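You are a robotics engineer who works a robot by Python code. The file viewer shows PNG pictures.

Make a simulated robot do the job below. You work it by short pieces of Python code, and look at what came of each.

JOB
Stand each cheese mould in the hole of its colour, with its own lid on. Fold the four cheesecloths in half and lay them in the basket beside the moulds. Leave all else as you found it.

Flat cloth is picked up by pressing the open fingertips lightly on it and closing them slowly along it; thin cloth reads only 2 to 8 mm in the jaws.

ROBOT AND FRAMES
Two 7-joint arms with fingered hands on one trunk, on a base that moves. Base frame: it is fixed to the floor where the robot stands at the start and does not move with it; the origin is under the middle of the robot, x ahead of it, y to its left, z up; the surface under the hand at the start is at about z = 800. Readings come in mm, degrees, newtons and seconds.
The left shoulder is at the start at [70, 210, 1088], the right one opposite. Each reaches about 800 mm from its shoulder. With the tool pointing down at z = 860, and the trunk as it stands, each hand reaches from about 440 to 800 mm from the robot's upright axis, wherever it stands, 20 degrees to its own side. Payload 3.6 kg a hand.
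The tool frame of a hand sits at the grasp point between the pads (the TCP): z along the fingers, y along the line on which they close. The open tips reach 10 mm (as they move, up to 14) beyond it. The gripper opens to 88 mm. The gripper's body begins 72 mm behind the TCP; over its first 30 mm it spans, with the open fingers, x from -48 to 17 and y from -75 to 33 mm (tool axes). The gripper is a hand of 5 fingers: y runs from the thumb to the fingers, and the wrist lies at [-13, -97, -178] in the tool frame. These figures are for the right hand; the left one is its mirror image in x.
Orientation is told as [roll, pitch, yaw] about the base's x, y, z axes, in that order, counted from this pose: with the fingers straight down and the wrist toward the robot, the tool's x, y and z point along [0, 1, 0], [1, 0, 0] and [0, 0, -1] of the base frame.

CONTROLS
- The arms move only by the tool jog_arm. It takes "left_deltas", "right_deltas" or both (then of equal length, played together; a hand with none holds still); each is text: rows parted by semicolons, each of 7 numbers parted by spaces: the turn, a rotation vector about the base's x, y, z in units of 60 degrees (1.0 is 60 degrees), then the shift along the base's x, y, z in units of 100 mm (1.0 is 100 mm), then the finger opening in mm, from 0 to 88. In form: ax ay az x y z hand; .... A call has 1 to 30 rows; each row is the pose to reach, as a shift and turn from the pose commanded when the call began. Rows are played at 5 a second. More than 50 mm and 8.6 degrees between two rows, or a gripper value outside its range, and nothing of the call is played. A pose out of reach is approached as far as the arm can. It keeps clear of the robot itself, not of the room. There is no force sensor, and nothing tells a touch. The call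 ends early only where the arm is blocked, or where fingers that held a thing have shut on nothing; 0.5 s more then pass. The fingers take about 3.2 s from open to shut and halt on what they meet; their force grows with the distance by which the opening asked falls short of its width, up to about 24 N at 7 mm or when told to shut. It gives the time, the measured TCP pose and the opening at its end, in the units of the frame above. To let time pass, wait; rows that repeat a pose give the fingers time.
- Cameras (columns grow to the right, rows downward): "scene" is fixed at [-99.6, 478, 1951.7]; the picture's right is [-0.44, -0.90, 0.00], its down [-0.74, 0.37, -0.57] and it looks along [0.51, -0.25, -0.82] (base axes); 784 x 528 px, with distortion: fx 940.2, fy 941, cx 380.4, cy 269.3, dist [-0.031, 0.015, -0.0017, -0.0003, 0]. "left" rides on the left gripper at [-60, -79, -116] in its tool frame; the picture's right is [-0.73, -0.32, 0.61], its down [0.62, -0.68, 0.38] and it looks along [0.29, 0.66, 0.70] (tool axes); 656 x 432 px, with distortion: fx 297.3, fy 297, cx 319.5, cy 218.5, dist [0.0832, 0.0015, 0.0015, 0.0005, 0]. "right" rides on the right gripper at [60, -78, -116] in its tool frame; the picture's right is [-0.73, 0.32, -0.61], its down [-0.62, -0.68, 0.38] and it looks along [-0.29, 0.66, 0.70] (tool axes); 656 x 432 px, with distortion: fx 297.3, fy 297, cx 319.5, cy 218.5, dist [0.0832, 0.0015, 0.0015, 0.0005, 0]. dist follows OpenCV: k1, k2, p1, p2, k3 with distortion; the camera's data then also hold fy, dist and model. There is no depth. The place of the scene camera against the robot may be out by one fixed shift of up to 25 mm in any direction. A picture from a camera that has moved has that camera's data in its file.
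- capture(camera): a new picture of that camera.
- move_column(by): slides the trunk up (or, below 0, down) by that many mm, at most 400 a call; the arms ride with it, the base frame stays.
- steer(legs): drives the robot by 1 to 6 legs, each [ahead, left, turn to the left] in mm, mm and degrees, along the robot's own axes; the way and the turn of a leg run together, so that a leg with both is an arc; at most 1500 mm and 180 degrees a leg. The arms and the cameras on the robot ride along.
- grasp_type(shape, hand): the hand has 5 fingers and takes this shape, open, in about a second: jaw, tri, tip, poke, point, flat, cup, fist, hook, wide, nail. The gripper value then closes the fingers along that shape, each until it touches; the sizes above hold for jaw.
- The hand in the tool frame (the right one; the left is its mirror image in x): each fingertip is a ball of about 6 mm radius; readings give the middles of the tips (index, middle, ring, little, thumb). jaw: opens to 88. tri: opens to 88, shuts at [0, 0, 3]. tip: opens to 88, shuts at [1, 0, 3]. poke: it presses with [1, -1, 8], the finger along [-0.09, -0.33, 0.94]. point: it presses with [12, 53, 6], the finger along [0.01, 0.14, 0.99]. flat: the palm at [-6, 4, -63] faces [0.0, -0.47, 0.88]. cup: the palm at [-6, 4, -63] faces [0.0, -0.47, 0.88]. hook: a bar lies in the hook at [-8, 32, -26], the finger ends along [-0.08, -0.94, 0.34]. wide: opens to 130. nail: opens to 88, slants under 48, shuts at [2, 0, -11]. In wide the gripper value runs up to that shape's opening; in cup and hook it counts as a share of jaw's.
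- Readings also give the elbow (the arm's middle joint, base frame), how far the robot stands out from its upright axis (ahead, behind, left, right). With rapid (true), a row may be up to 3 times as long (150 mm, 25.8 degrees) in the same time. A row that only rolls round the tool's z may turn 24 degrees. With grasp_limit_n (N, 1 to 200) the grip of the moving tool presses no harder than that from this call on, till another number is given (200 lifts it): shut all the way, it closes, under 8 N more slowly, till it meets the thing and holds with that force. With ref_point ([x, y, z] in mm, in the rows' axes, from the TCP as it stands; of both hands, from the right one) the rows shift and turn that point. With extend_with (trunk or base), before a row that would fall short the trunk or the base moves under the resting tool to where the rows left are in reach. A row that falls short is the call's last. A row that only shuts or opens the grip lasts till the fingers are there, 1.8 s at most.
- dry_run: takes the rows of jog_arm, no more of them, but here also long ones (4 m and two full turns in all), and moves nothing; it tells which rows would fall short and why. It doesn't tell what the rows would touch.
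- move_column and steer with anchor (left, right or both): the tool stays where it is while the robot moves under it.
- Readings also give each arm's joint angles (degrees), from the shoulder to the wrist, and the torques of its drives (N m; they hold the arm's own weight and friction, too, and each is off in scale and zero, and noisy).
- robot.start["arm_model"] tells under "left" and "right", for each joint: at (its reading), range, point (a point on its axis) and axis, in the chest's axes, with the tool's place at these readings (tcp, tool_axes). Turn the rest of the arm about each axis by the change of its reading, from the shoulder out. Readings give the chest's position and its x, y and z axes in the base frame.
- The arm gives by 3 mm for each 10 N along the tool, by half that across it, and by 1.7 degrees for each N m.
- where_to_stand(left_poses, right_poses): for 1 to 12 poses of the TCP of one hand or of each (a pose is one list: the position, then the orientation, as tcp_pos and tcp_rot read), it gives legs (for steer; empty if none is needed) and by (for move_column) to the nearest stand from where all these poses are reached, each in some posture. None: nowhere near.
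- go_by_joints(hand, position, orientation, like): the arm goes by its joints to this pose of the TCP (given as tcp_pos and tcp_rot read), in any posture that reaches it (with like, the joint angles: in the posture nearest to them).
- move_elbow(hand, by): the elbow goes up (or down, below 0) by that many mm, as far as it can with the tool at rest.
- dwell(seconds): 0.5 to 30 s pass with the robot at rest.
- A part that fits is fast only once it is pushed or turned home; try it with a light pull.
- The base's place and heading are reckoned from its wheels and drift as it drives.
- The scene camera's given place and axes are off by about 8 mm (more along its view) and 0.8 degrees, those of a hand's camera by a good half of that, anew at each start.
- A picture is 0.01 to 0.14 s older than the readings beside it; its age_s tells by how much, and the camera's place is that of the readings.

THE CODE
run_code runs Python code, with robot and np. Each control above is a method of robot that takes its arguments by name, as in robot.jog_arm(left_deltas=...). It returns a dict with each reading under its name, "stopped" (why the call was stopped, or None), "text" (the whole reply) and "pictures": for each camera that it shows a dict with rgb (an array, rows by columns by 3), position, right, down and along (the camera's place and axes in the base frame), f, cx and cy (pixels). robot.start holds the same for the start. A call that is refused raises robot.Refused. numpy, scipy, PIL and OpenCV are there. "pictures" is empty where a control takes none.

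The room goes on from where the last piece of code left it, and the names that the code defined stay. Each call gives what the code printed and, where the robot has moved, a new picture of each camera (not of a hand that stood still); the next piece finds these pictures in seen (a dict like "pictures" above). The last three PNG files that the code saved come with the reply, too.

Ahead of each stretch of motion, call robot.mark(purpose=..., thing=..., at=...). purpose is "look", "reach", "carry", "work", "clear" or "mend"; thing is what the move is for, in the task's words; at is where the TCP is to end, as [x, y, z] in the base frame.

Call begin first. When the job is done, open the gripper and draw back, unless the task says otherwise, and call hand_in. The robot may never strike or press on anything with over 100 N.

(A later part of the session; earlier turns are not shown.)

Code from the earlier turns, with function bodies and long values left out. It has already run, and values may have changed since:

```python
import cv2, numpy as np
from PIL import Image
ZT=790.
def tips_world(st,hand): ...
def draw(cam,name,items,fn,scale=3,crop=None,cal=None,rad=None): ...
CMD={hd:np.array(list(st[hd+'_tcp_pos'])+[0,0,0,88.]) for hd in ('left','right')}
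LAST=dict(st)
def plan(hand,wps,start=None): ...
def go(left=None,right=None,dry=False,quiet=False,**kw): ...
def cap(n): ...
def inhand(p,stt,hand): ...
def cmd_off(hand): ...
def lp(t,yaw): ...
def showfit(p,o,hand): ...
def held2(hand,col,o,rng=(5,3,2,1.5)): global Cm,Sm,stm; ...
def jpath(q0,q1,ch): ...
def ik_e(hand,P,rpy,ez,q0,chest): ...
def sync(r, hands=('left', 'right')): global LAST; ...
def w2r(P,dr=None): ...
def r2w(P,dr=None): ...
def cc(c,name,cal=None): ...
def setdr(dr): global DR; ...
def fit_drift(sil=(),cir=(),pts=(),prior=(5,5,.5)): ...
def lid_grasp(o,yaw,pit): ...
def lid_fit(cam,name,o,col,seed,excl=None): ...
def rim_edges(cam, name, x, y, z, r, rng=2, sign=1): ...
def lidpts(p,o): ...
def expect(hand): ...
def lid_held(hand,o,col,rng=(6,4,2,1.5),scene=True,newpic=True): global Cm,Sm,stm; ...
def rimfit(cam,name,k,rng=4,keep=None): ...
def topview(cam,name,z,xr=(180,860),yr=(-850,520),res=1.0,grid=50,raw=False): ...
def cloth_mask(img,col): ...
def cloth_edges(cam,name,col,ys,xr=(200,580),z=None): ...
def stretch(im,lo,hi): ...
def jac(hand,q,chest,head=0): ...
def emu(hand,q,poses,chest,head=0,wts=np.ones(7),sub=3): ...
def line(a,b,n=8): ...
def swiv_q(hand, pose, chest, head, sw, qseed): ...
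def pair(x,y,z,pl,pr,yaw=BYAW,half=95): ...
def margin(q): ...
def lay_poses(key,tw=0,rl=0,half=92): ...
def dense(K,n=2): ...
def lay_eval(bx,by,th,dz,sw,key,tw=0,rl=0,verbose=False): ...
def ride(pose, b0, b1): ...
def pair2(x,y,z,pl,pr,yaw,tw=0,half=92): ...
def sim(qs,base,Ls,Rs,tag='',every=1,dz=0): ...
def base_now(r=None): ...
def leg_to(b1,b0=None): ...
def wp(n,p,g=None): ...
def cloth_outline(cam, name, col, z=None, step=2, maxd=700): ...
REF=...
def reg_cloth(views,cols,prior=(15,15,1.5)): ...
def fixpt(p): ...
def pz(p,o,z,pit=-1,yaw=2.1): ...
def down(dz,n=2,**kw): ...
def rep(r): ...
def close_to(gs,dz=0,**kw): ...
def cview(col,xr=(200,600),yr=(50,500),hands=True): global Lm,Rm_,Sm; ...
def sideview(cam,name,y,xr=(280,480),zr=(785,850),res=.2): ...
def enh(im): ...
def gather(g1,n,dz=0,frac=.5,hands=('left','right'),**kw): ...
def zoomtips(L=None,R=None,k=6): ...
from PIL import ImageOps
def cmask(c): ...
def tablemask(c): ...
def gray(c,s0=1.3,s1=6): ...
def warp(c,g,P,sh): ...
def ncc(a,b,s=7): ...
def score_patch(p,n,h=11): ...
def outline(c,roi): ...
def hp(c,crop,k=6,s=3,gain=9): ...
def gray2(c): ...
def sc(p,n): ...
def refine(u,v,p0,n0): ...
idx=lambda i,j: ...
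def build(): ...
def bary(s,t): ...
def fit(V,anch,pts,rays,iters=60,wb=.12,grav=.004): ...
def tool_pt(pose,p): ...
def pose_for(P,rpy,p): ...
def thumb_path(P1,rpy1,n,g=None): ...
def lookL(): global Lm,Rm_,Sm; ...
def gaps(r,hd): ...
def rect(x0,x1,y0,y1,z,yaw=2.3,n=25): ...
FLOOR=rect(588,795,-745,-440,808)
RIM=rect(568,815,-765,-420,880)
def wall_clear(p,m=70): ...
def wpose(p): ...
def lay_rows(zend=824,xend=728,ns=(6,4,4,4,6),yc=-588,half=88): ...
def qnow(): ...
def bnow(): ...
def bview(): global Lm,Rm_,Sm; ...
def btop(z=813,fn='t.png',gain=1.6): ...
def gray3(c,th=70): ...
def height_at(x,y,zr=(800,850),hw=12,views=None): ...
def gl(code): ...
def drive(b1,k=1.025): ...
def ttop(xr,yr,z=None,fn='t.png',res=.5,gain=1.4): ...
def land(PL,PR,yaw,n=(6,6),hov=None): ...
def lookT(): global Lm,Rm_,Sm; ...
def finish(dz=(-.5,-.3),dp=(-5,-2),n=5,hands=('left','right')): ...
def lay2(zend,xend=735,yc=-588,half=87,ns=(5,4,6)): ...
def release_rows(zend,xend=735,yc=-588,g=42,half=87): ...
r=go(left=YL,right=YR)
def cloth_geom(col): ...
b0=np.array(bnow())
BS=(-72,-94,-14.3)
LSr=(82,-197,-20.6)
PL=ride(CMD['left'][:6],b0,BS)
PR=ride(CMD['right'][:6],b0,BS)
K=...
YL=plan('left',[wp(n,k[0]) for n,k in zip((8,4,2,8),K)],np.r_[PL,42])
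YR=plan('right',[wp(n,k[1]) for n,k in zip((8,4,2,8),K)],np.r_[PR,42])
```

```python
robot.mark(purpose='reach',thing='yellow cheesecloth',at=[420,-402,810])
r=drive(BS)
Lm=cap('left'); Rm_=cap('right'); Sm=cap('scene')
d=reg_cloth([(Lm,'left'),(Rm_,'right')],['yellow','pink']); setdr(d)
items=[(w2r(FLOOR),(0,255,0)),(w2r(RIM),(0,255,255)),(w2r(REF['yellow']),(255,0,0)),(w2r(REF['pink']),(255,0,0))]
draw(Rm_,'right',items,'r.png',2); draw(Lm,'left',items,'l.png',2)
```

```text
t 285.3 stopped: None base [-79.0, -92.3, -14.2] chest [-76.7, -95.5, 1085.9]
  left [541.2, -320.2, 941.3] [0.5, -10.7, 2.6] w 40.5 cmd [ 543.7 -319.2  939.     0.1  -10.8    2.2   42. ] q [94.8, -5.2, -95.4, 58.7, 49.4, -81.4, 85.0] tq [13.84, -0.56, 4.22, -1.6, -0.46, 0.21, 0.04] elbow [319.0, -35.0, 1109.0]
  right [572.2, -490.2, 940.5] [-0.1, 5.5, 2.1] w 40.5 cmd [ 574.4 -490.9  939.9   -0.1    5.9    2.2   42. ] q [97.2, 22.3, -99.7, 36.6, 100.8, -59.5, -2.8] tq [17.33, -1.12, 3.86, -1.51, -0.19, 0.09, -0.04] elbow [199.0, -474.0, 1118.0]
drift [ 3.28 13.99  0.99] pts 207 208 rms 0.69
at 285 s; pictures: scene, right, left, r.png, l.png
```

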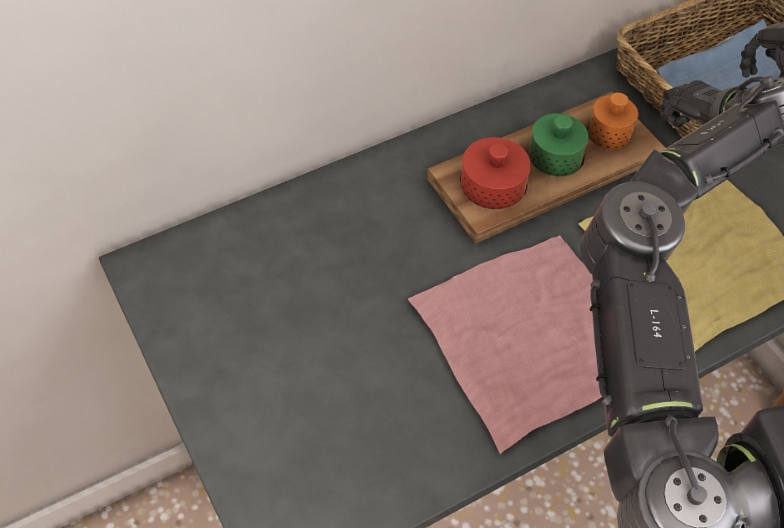

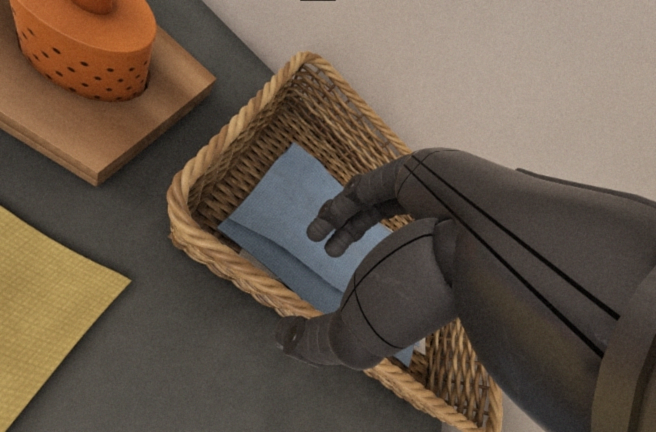

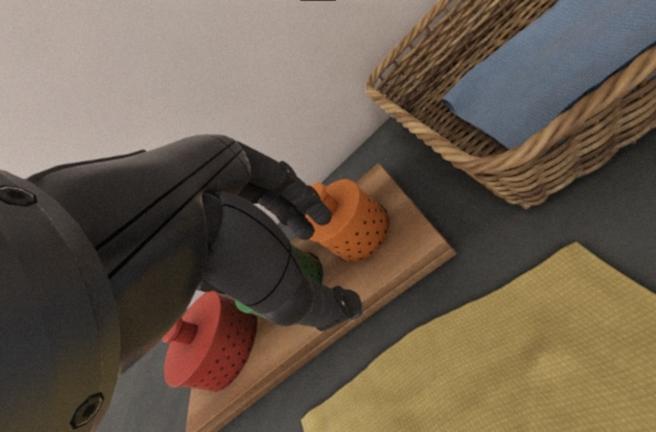

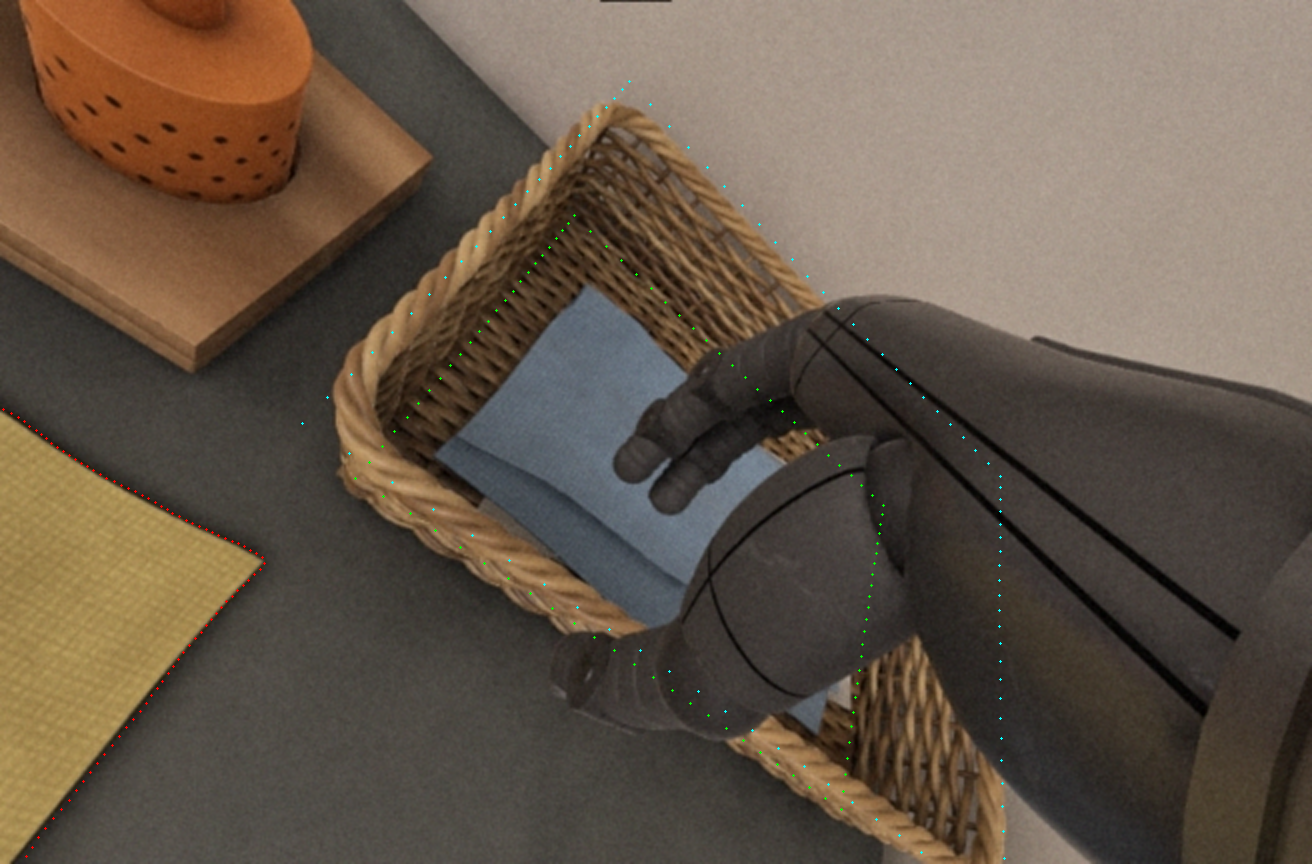

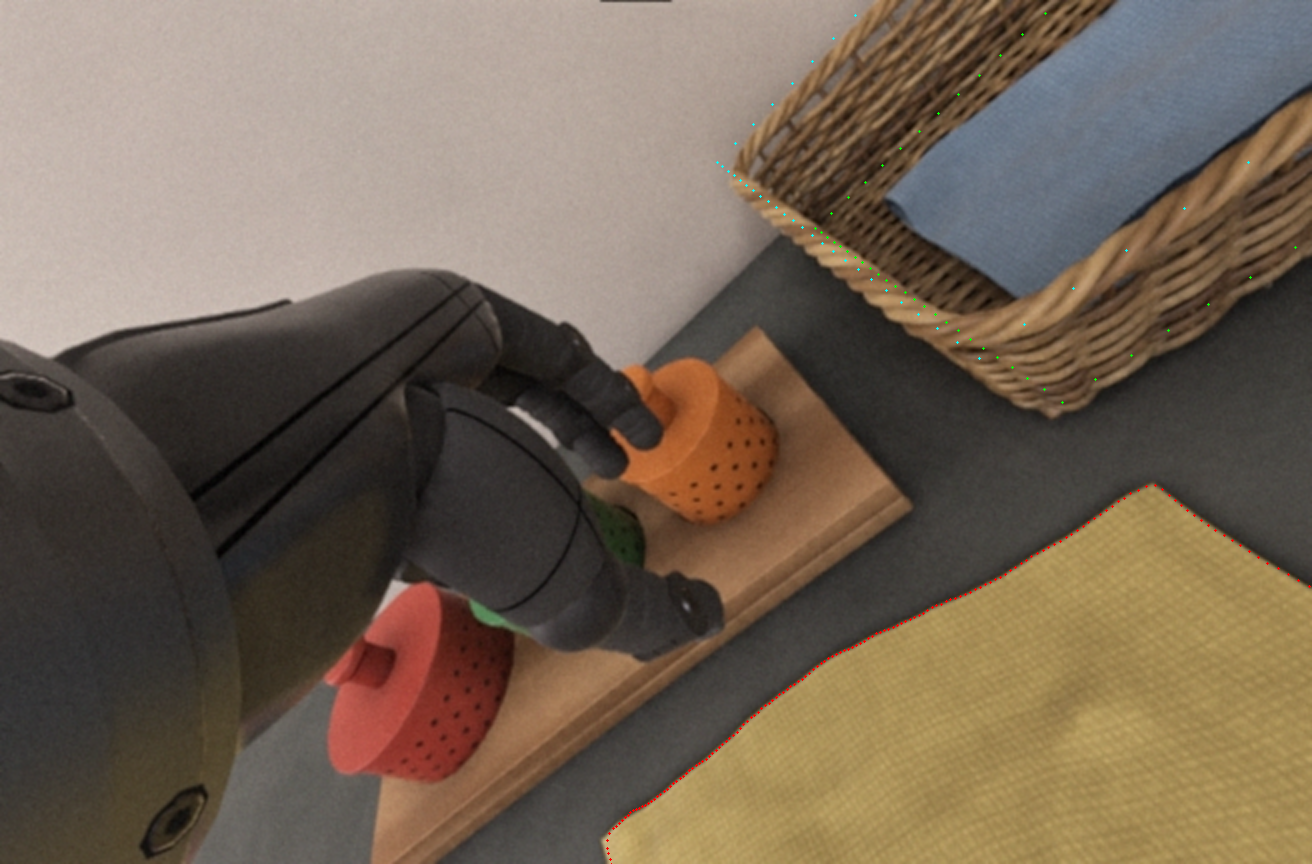

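```python
o_=r2w(cloth_outline(Sm,'scene','yellow'))
for y in (-230,-320,-400,-415,-435): s=o_[(np.abs(o_[:,1]-y)<6)&(o_[:,0]<320)]; print(y,np.median(s[:,0]).round(1) if len(s) else None)
s=o_[(np.abs(o_[:,1]+412)<10)&(o_[:,0]<320)]; nr=np.median(s[:,0]) if len(s) else 278
xl,xr=404.2+9,(nr+539.6)/2+9; print(xl,xr)
pl,pr=w2r([xl,-230,0])[:2],w2r([xr,-411.5,0])[:2]; yw=-1
L=np.r_[pl,807.5,0,-1.5,yw]; R=np.r_[pr,807.5,0,-1.5,yw]
YL=plan('left',[wp(6,L+[22,-15,85,0,-8,0],42),wp(7,L,42)]); YR=plan('right',[wp(6,R+[28,-15,88,0,4,0],42),wp(7,R,42)])
print(YR[:,:3].round()); _=sim(qnow(),bnow(),YL[:,:6],YR[:,:6],'land',7)
robot.mark(purpose='reach',thing='yellow cheesecloth: middle line',at=R[:3].round().tolist())
r=go(left=YL,right=YR); rep(r)
```

```text
-230 307.0
-320 278.5
-400 None
-415 None
-435 None
413.2 417.8
[[ 567. -486.  938.]
 [ 547. -473.  933.]
 [ 520. -455.  925.]
 [ 493. -437.  915.]
 [ 470. -422.  905.]
 [ 456. -414.  896.]
 [ 450. -410.  884.]
 [ 444. -407.  869.]
 [ 439. -404.  852.]
 [ 434. -402.  835.]
 [ 431. -400.  821.]
 [ 429. -399.  811.]
 [ 428. -399.  808.]]
land min wall clearance 165 max err 0.2 0.3
   L [ 106.   12. -115.  105.   55.  -80.  115.] R [ 104.   46. -112.   99.   71.  -51.   50.] [ 111. -567. 1132.] 171
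   L [  99.   12. -119.  103.   54.  -75.  116.] R [  95.   47. -115.  105.   50.  -45.   66.] [ 108. -574. 1094.] 165
t 288.5 stopped: None base [-79.1, -92.3, -14.2] chest [-77.7, -95.1, 1086.3]
  left [418.3, -218.3, 810.7] [0.4, -1.4, -0.5] w 41.1 cmd [ 420.5 -217.5  807.5    0.    -1.5   -1.    42. ] q [104.3, 8.3, -124.3, 102.9, 58.2, -70.6, 120.0] tq [10.56, 0.21, 3.44, -1.35, -0.15, 0.07, 0.01] elbow [337.0, 40.0, 1146.0]
  right [425.3, -397.2, 810.3] [0.1, -1.8, -1.3] w 40.5 cmd [ 428.2 -398.9  807.5    0.    -1.5   -1.    42. ] q [94.7, 47.8, -114.6, 105.9, 49.0, -45.9, 66.7] tq [8.93, -2.01, 3.18, -0.23, -0.08, -0.19, -0.08] elbow [105.0, -573.0, 1093.0]
left [418.3, -218.3, 810.7] [0.4, -1.4, -0.5] w 41.1 off [ 2.18  0.82 -3.2  -0.4  -0.1  -0.5 ] dtq [ 2.85  1.42 -1.2  -1.19  0.29 -0.06 -0.08] tips [[445.8, -224.9, 806.9], [446.1, -211.4, 808.1], [390.9, -218.4, 808.1]]
right [425.3, -397.2, 810.3] [0.1, -1.8, -1.3] w 40.5 off [ 2.93 -1.67 -2.8  -0.1   0.3   0.3 ] dtq [-3.72 -1.43 -1.55  0.69  0.65  0.02 -0.08] tips [[451.7, -390.5, 808.6], [451.3, -404.4, 807.6], [398.8, -397.7, 807.2]]
at 288 s; pictures: scene, right, left
```

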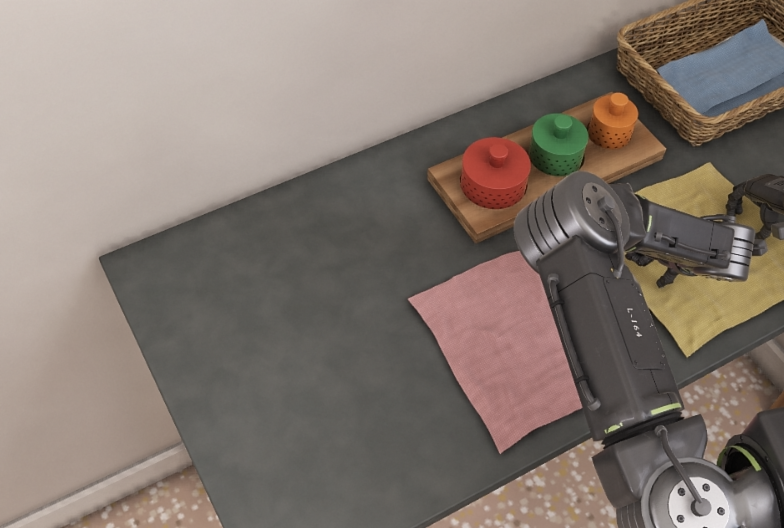

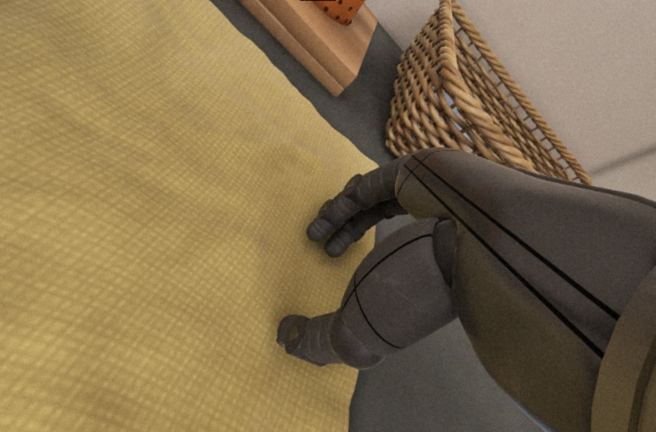

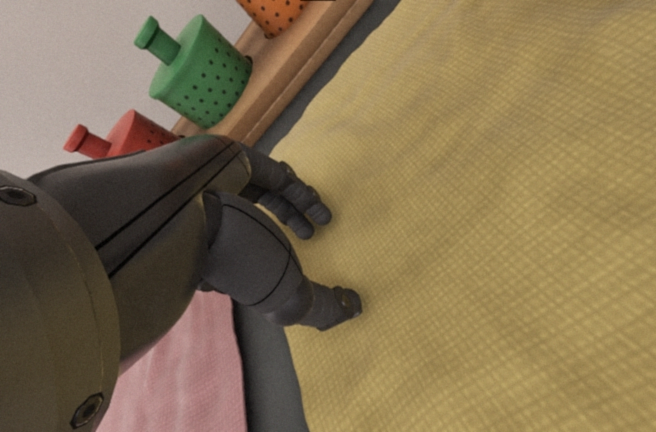

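```python
robot.mark(purpose='work',thing='yellow cheesecloth: pinch its middle line',at=[442,-399,808])
r=gather(20,6); print(gaps(r,'left'),gaps(r,'right'))
Lg0,Rg0=cap('left'),cap('right')
r=finish(dz=(-.4,-.3),dp=(-4.5,-2)); lookT()
```

```text
t 290.2
left [427.5, -218.7, 810.7] [0.4, -1.2, -0.5] w 29.9 off [ 3.98  1.03 -3.2  -0.4  -0.3  -0.5 ] dtq [ 3.69  1.34 -1.42 -2.74 -0.18 -0.42  0.01] tips [[441.6, -226.9, 808.1], [443.7, -212.0, 809.8], [399.2, -217.9, 807.1]]
right [433.8, -397.6, 810.2] [0.1, -1.4, -1.4] w 29.2 off [ 5.43 -1.46 -2.7  -0.1  -0.1   0.4 ] dtq [-2.05 -1.04 -0.28 -0.74 -0.14  0.35  0.05] tips [[446.4, -390.9, 808.8], [446.8, -405.6, 809.0], [407.7, -398.0, 807.1]]
[43.4 45. ] [39.4 40. ]
left [431.9, -218.7, 809.9] [0.4, -5.9, -0.6] w 2.7 off [ 2.58  0.98 -2.8  -0.4  -0.1  -0.4 ] dtq [ 4.08  1.8  -1.01 -2.05  0.18 -0.29 -0.06] tips [[437.1, -225.7, 807.1], [435.7, -210.3, 808.2], [425.7, -219.8, 808.1]]
right [439.3, -398.6, 808.3] [0.1, -4.0, -1.3] w 1.4 off [ 2.93 -0.51 -1.1  -0.1   0.5   0.3 ] dtq [-2.15 -1.1  -0.19  0.62  0.43  0.25 -0.04] tips [[441.9, -391.6, 806.2], [440.5, -406.4, 806.6], [437.1, -398.8, 808.1]]
[[-7.0, 5.0, 3.3], [8.4, 3.5, 2.1], [21.4, -4.1, -54.2], [29.7, -6.0, -57.7], [-1.2, -6.3, 1.1]] [[7.1, 2.3, 2.3], [-7.8, 1.3, 1.8], [-20.2, -4.3, -53.8], [-31.4, -5.8, -59.7], [-0.2, -2.2, 0.0]] [12.9 13.8] [8.9 8.6]
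at 293 s; pictures: scene, right, left, l.png, r.png
```

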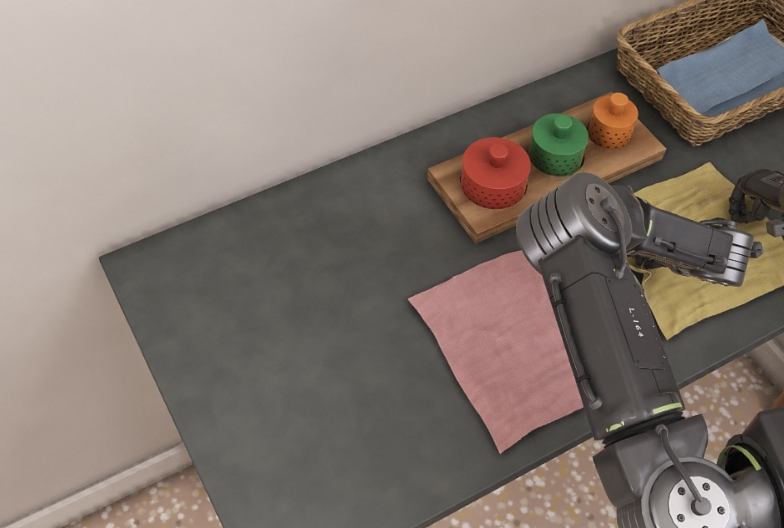

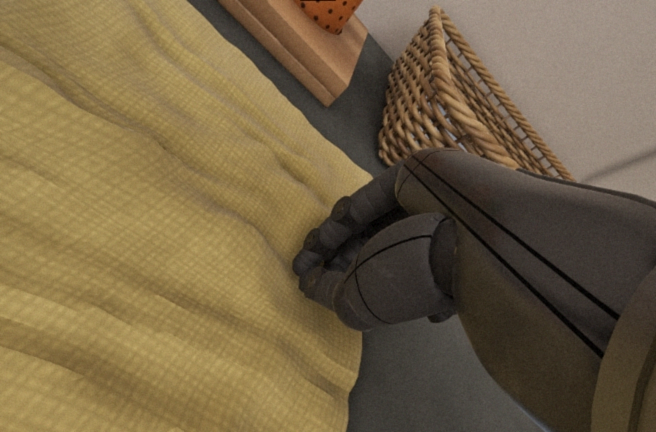

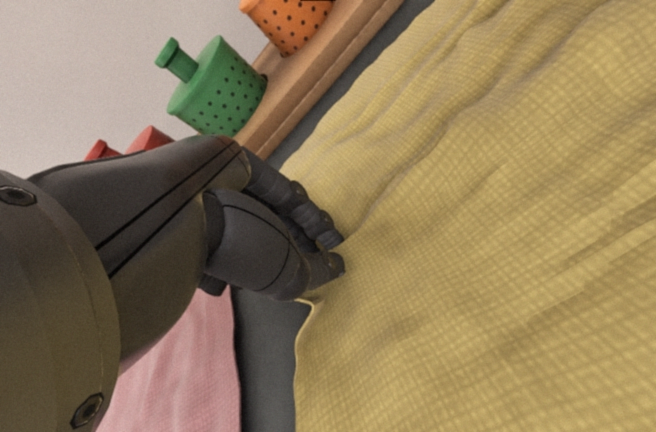

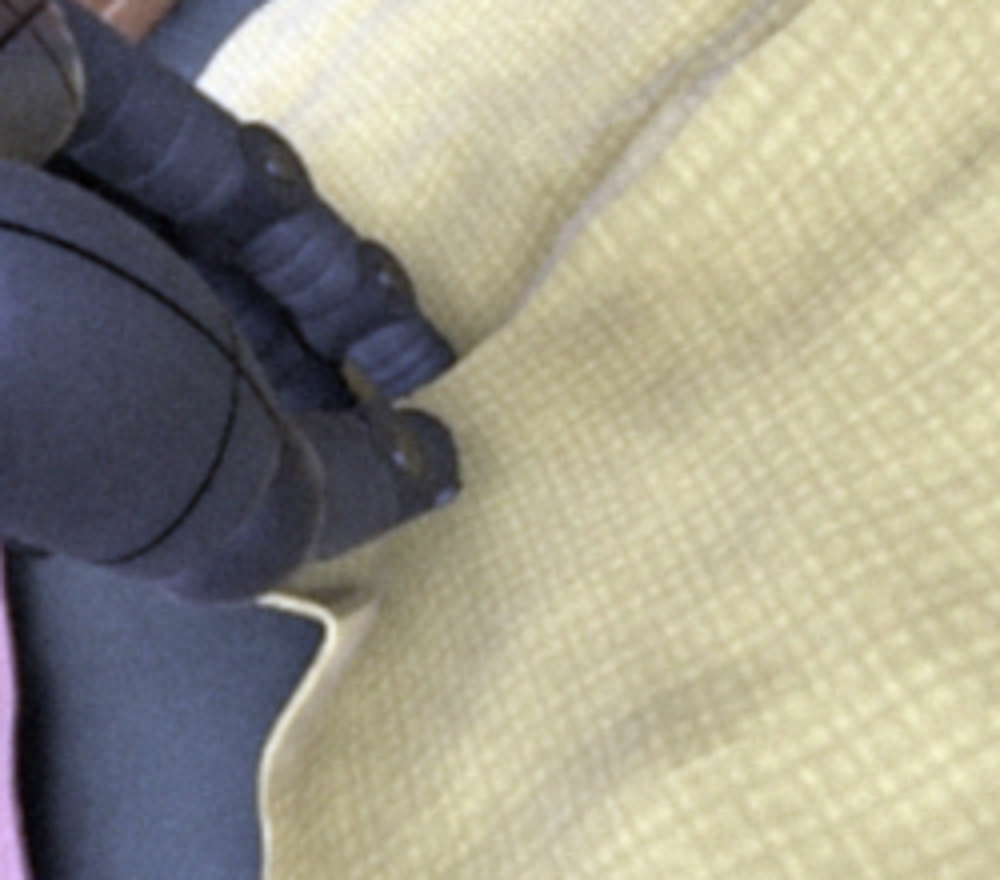

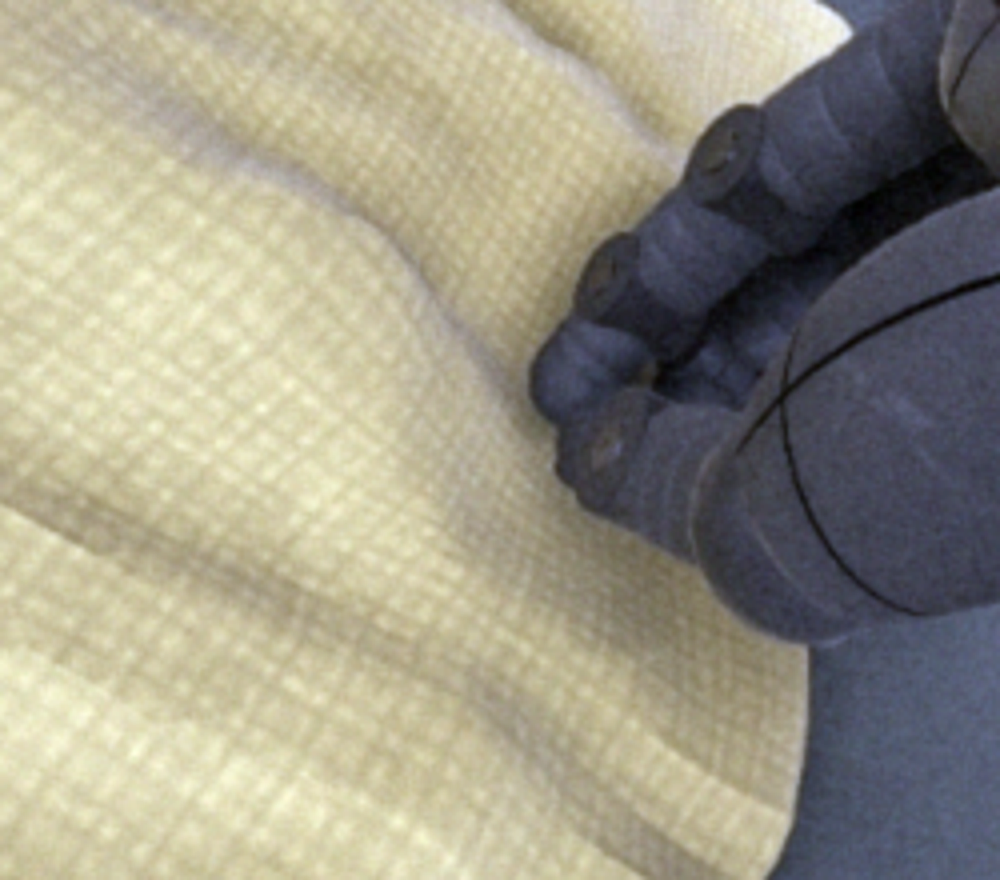

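```python
def yview(col,xr,yr):
    ims=[]
    for c,n in((Sm,'scene'),(Rm_,'right'),(Lm,'left')):
        im=topview(c,n,ZT+3,xr,yr,.5,grid=20).copy()
        for P in w2r(REF[col]): cv2.circle(im,(int((yr[1]-P[1])/.5),int((xr[1]-P[0])/.5)),1,(255,0,0),-1)
        for hd in('left','right'):
            for P in tips_world(LAST,hd)[[0,1,4]]: cv2.circle(im,(int((yr[1]-P[1])/.5),int((xr[1]-P[0])/.5)),9,(0,0,255),1)
        ims.append(im)
    Image.fromarray(np.vstack([np.hstack([ims[2],ims[1]]),np.hstack([ims[0],ims[0]*0])])).save('t.png')
yview('yellow',(270,570),(-470,-150))
ImageOps.autocontrast(Image.fromarray(Rg0['rgb'][100:432,60:410]).resize((1050,996),Image.BICUBIC)).save('r.png')
```

```text
at 293 s; pictures: t.png, r.png
```

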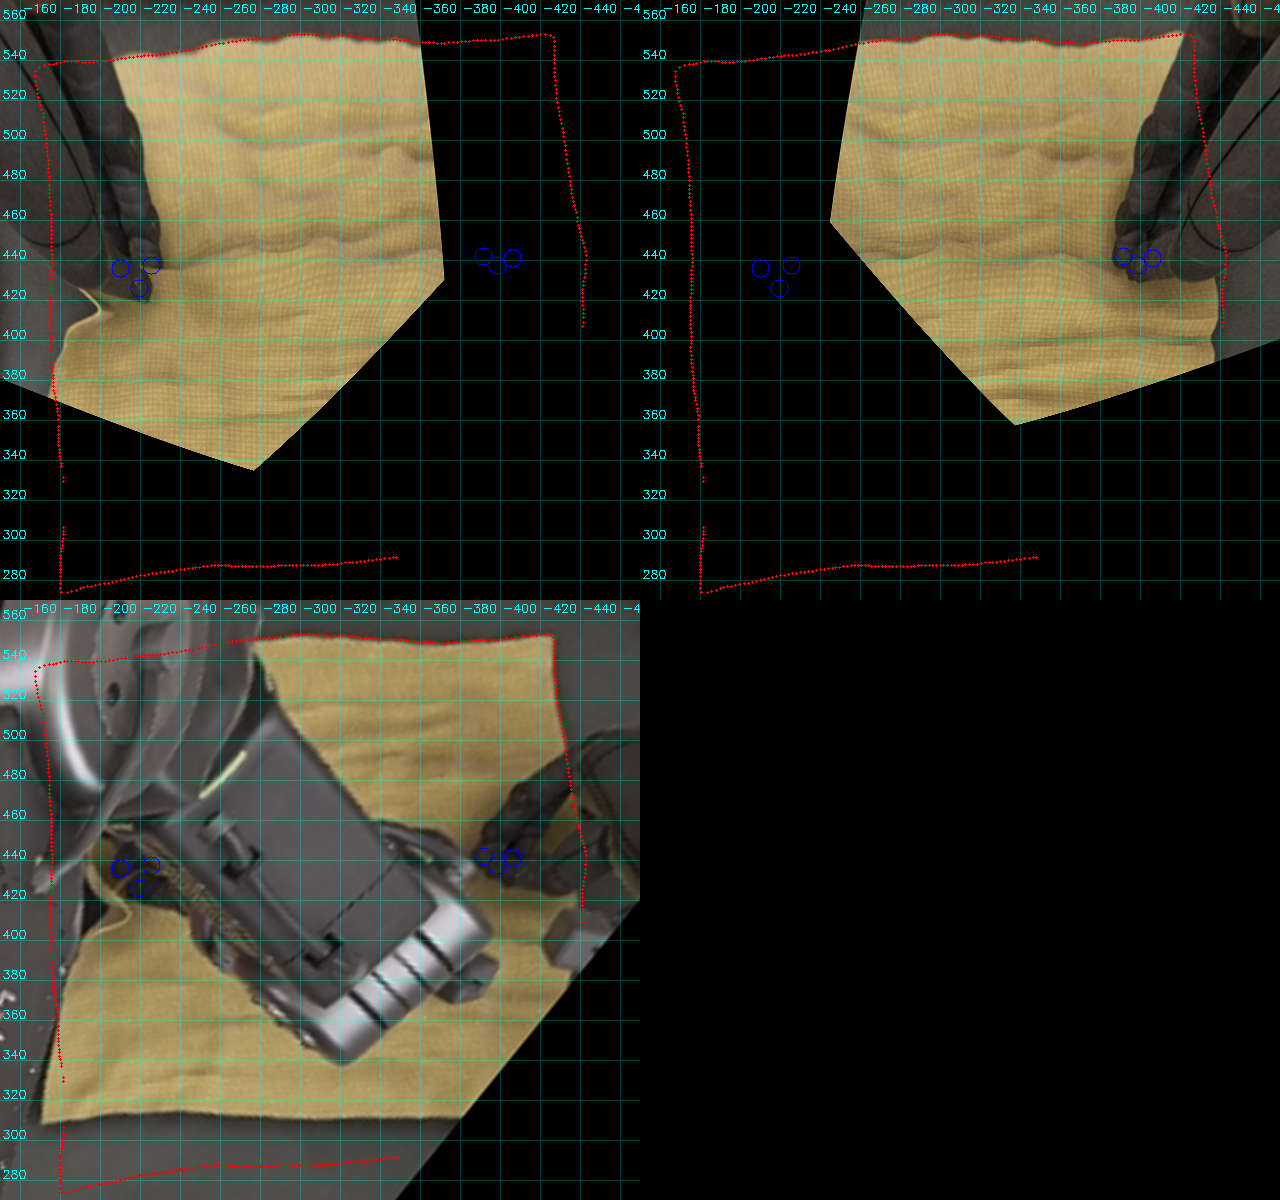

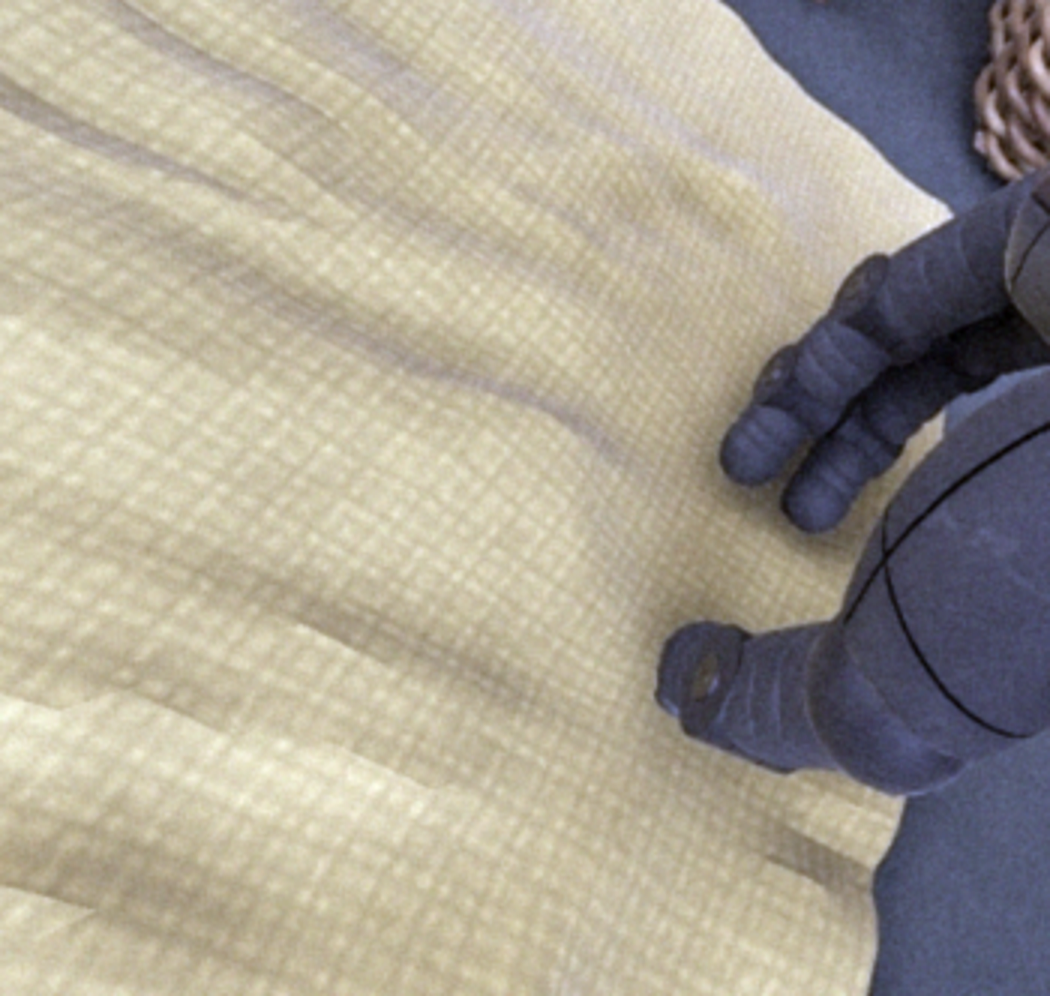

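```python
robot.mark(purpose='mend',thing='yellow cheesecloth: new right pinch on its middle line',at=[438,-399,809])
Y=plan('right',[(3,[441,-399,818],[0,-1.5,-1],None),(5,[438,-399,817],[0,0,-1],None),(3,[438,-399,808.7],[0,0,-1],None)]); Y[:,6]=np.minimum(47,np.array([1,6,11.5,17,22.5,28,33.5,39,44.5,47,47]))
r=go(right=Y,quiet=True); rep(r); print(r['right_fingertips'])
def lookR():
    global Lm,Rm_,Sm
    Lm=cap('left'); Rm_=cap('right'); Sm=cap('scene')
    ImageOps.autocontrast(Image.fromarray(Rm_['rgb'][150:400,130:410]).resize((1120,1000),Image.BICUBIC)).save('r.png')
lookR()
```

```text
left [432.1, -218.5, 810.0] [0.4, -5.9, -0.6] w 2.0 off [ 2.38  0.78 -2.9  -0.4  -0.1  -0.4 ] dtq [ 3.6   1.25 -0.96 -2.15  0.1  -0.17 -0.02] tips [[436.3, -226.2, 808.0], [435.0, -210.8, 807.8], [425.9, -219.6, 808.2]]
right [435.2, -398.0, 809.8] [-0.1, -0.4, -1.3] w 45.2 off [ 2.8 -1.  -1.1  0.1  0.4  0.3] dtq [-0.17 -0.57 -0.16  0.31  0.37  0.13 -0.08] tips [[464.2, -392.1, 807.4], [464.1, -405.9, 807.0], [405.2, -396.9, 807.8]]
[[6.6, 28.8, 2.6], [-7.2, 29.1, 3.0], [-20.6, -5.8, -46.8], [-30.3, -5.7, -52.2], [0.4, -30.0, 1.8]]
at 296 s; pictures: scene, right, r.png
```

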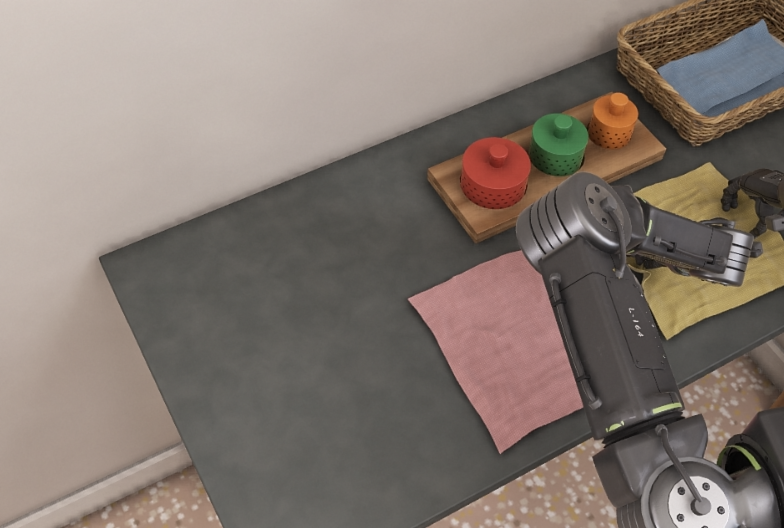

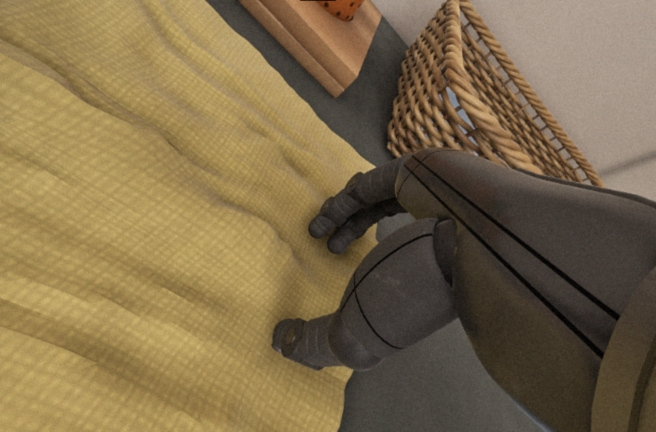

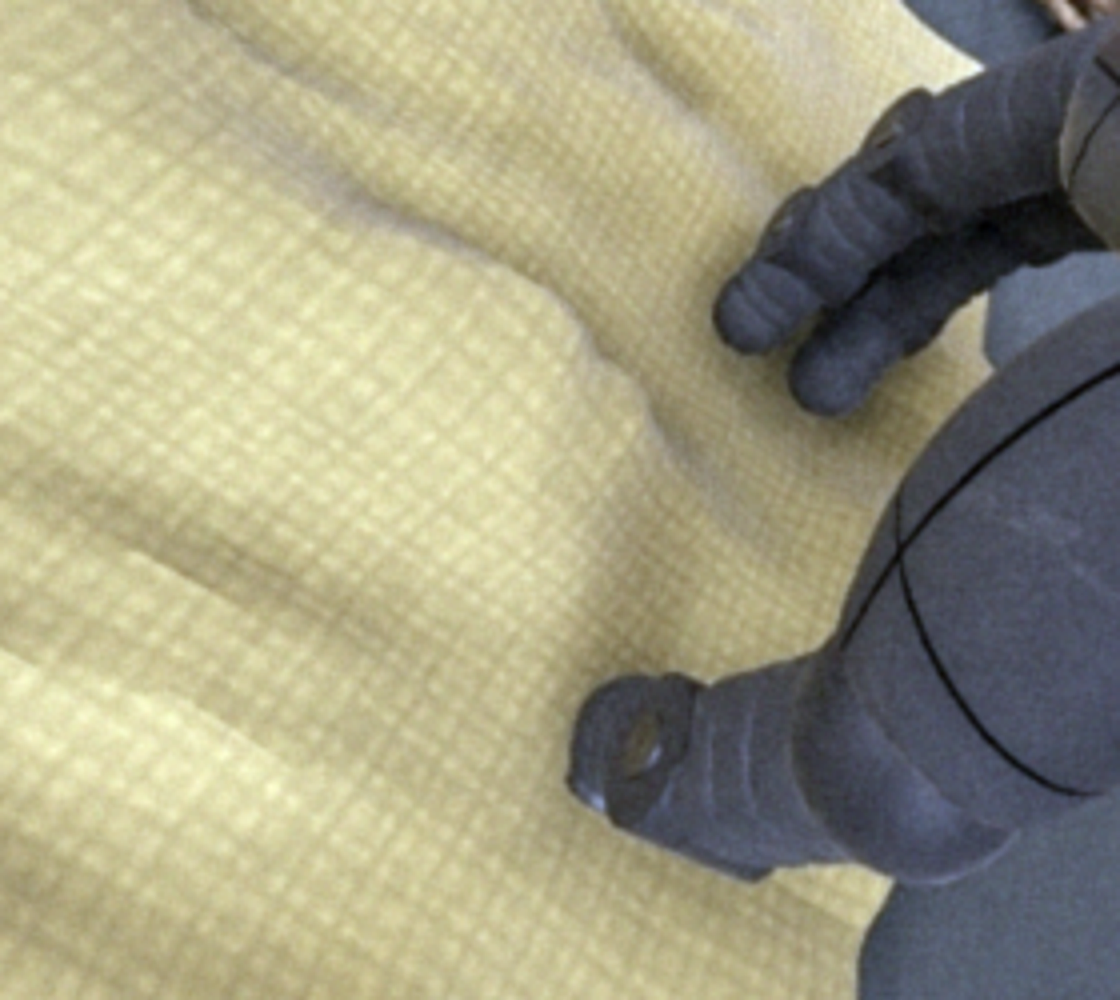

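```python
r=gather(31,5,dz=-1.0,hands=('right',)); print(r['right_fingertips'],gaps(r,'right')); Rprev=Rm_; lookR()
```

```text
t 297.8
left [432.1, -218.4, 810.0] [0.4, -5.9, -0.6] w 2.0 off [ 2.38  0.68 -2.9  -0.4  -0.1  -0.4 ] dtq [ 3.68  1.18 -0.95 -2.12  0.15 -0.22 -0.02] tips [[436.3, -226.1, 808.0], [435.0, -210.7, 807.8], [425.9, -219.5, 808.2]]
right [443.0, -398.4, 809.3] [-0.1, -0.6, -1.3] w 23.1 off [ 3.   -0.74 -1.6   0.1   0.6   0.3 ] dtq [-1.54 -1.02 -0.43  0.71  0.51  0.08 -0.06] tips [[459.7, -393.0, 806.3], [459.9, -405.5, 807.3], [429.2, -397.8, 808.1]]
[[5.8, 16.5, 3.2], [-6.7, 17.0, 2.2], [-21.5, -5.5, -51.4], [-29.5, -6.0, -57.1], [0.3, -13.8, 1.1]] [30.9 31.6]
at 298 s; pictures: scene, right, r.png
```

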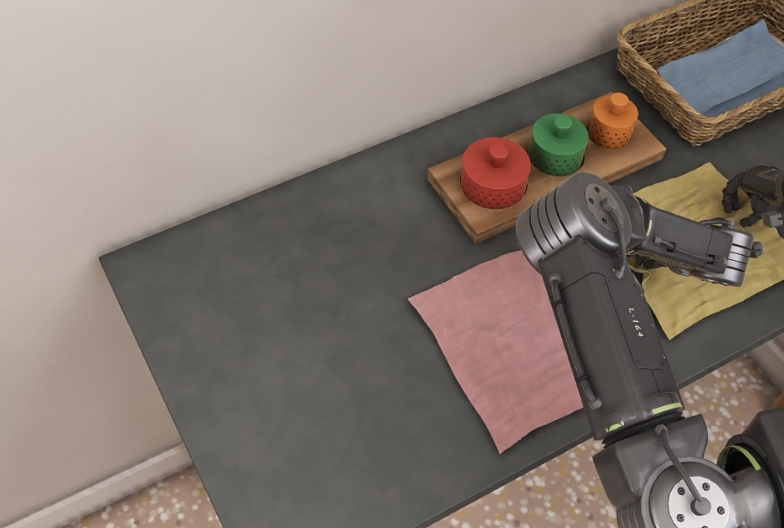

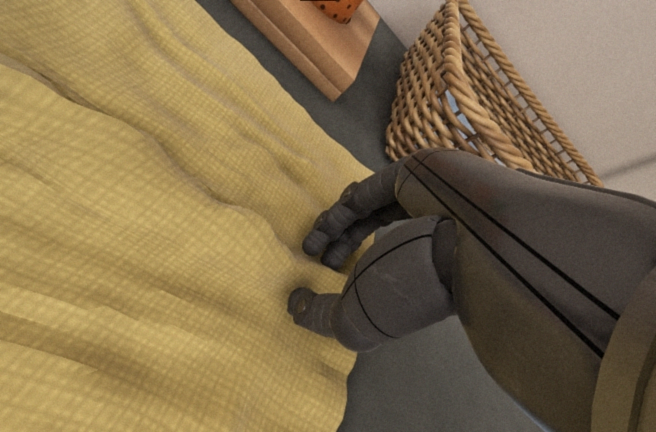

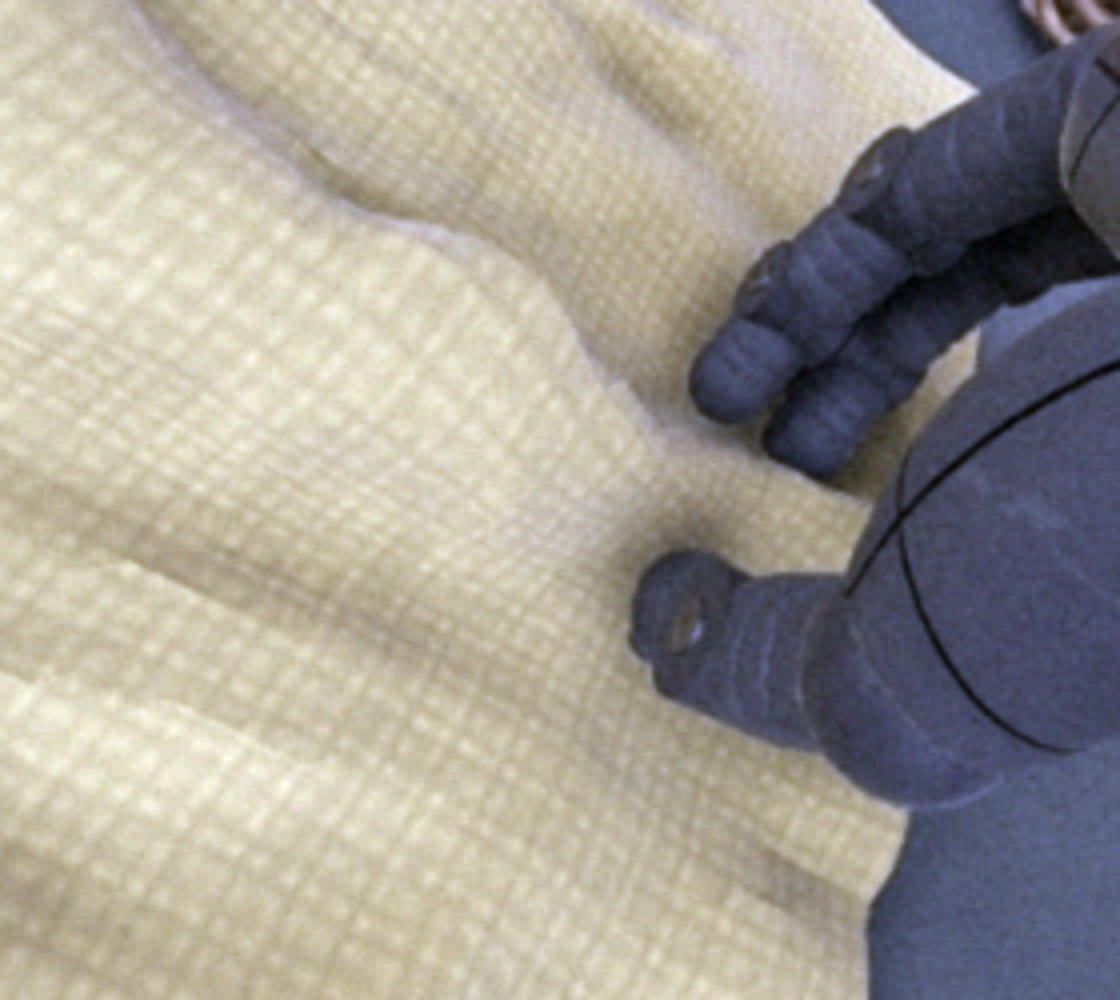

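```python
r=gather(20,4,dz=-0.5,hands=('right',)); print(r['right_fingertips'],gaps(r,'right')); lookR()
```

```text
t 299.2
left [432.0, -218.4, 810.0] [0.4, -5.9, -0.6] w 2.0 off [ 2.48  0.68 -2.9  -0.4  -0.1  -0.4 ] dtq [ 3.73  1.34 -0.94 -1.97  0.18 -0.21 -0.02] tips [[436.2, -226.1, 808.0], [434.9, -210.7, 807.8], [425.8, -219.6, 809.2]]
right [448.0, -398.1, 808.8] [-0.1, -0.3, -1.3] w 17.0 off [ 3.5  -1.14 -1.6   0.1   0.3   0.3 ] dtq [-0.95 -0.62 -0.19 -0.14  0.14  0.14  0.01] tips [[460.2, -391.0, 807.5], [461.0, -405.1, 807.6], [438.6, -398.2, 807.3]]
[[7.4, 12.0, 1.3], [-6.7, 13.1, 1.3], [-21.3, -6.2, -50.8], [-29.7, -5.9, -54.8], [-0.3, -9.4, 1.5]] [22.7 23.4]
at 299 s; pictures: scene, right, r.png
```

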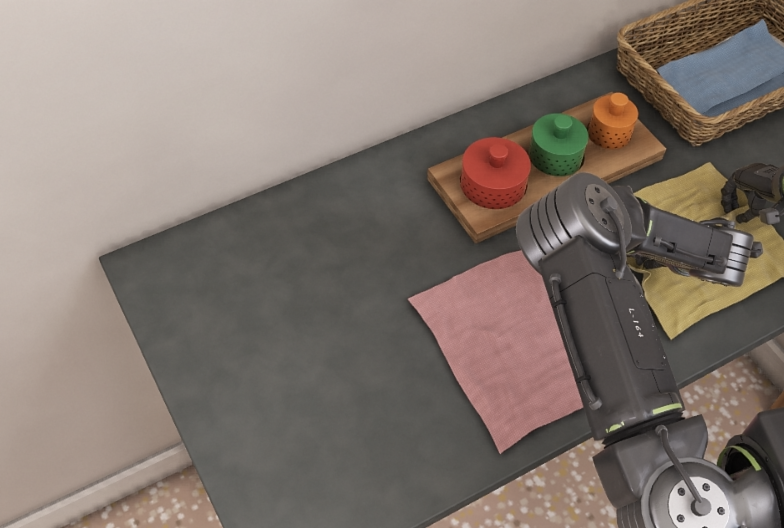

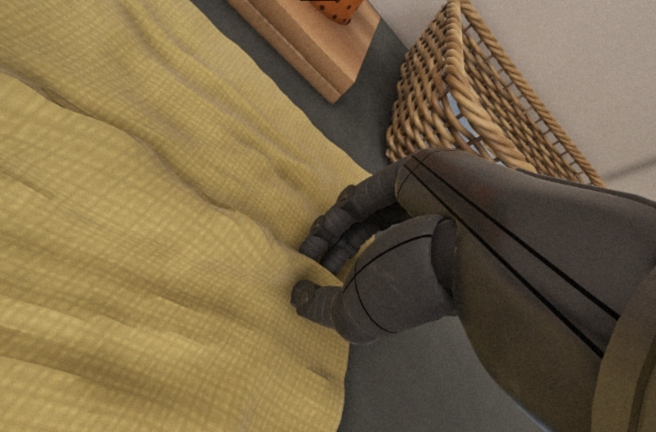

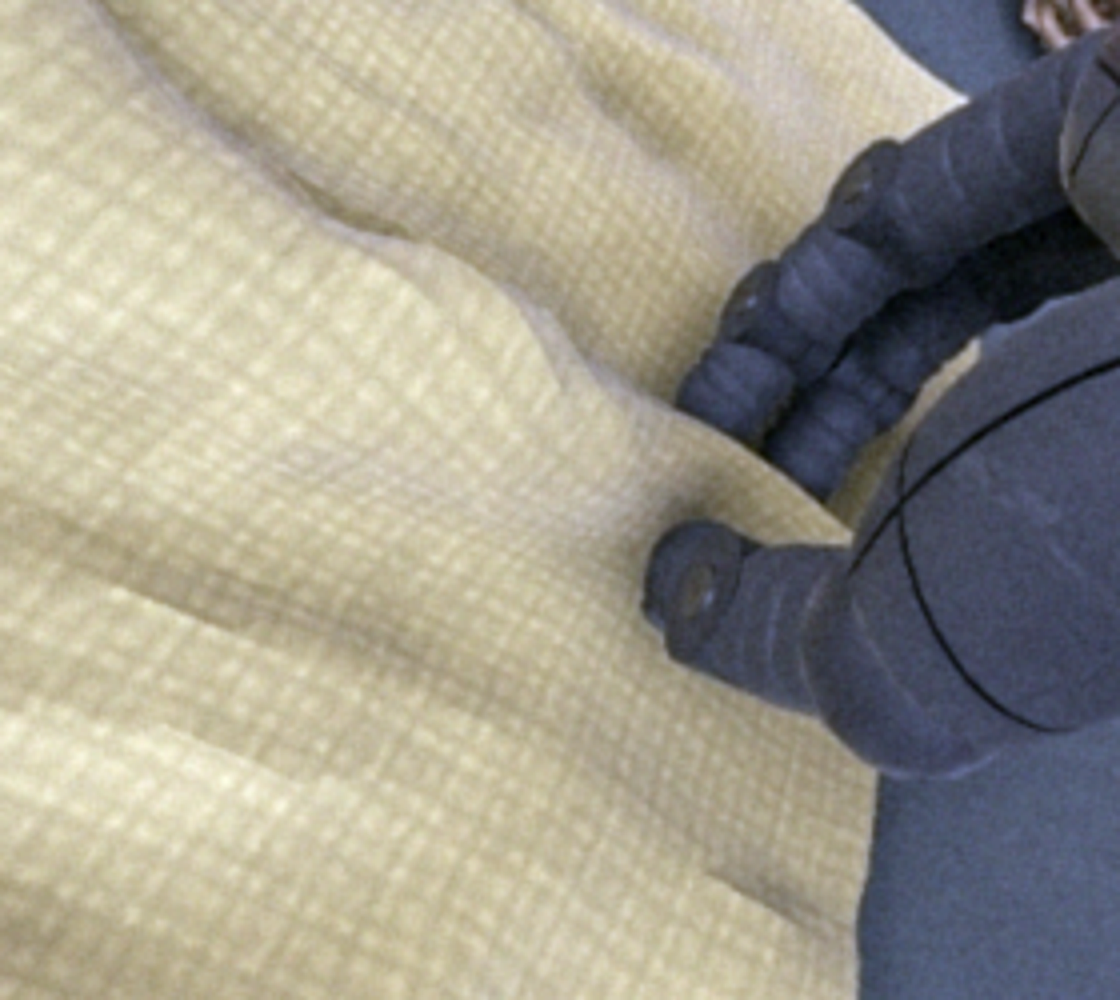

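```python
r=finish(dz=(0,-.1),dp=(0,-2),hands=('right',)); lookT()
```

```text
left [431.9, -218.4, 810.0] [0.4, -5.9, -0.6] w 2.0 off [ 2.58  0.68 -2.9  -0.4  -0.1  -0.4 ] dtq [ 3.45  1.06 -0.92 -2.1   0.17 -0.2  -0.03] tips [[436.1, -226.1, 808.0], [434.8, -210.7, 807.8], [425.7, -219.6, 809.2]]
right [450.1, -397.9, 808.5] [0.1, -2.4, -1.2] w 8.8 off [ 4.4  -1.39 -1.4  -0.1   0.4   0.2 ] dtq [-0.56 -0.46 -0.12 -0.18  0.13  0.12 -0.09] tips [[458.3, -390.5, 806.8], [458.2, -407.0, 806.9], [445.6, -397.1, 807.0]]
[[-7.7, 4.1, 2.4], [7.7, 2.6, 2.5], [21.3, -3.4, -54.9], [31.6, -5.4, -58.5], [-1.3, -6.2, 0.2]] [[7.6, 8.0, 2.1], [-8.9, 8.2, 1.9], [-19.6, -4.9, -54.7], [-30.5, -5.9, -57.5], [0.7, -4.6, 1.3]] [12.3 12.8] [14.4 16. ]
at 301 s; pictures: scene, right, l.png, r.png
```

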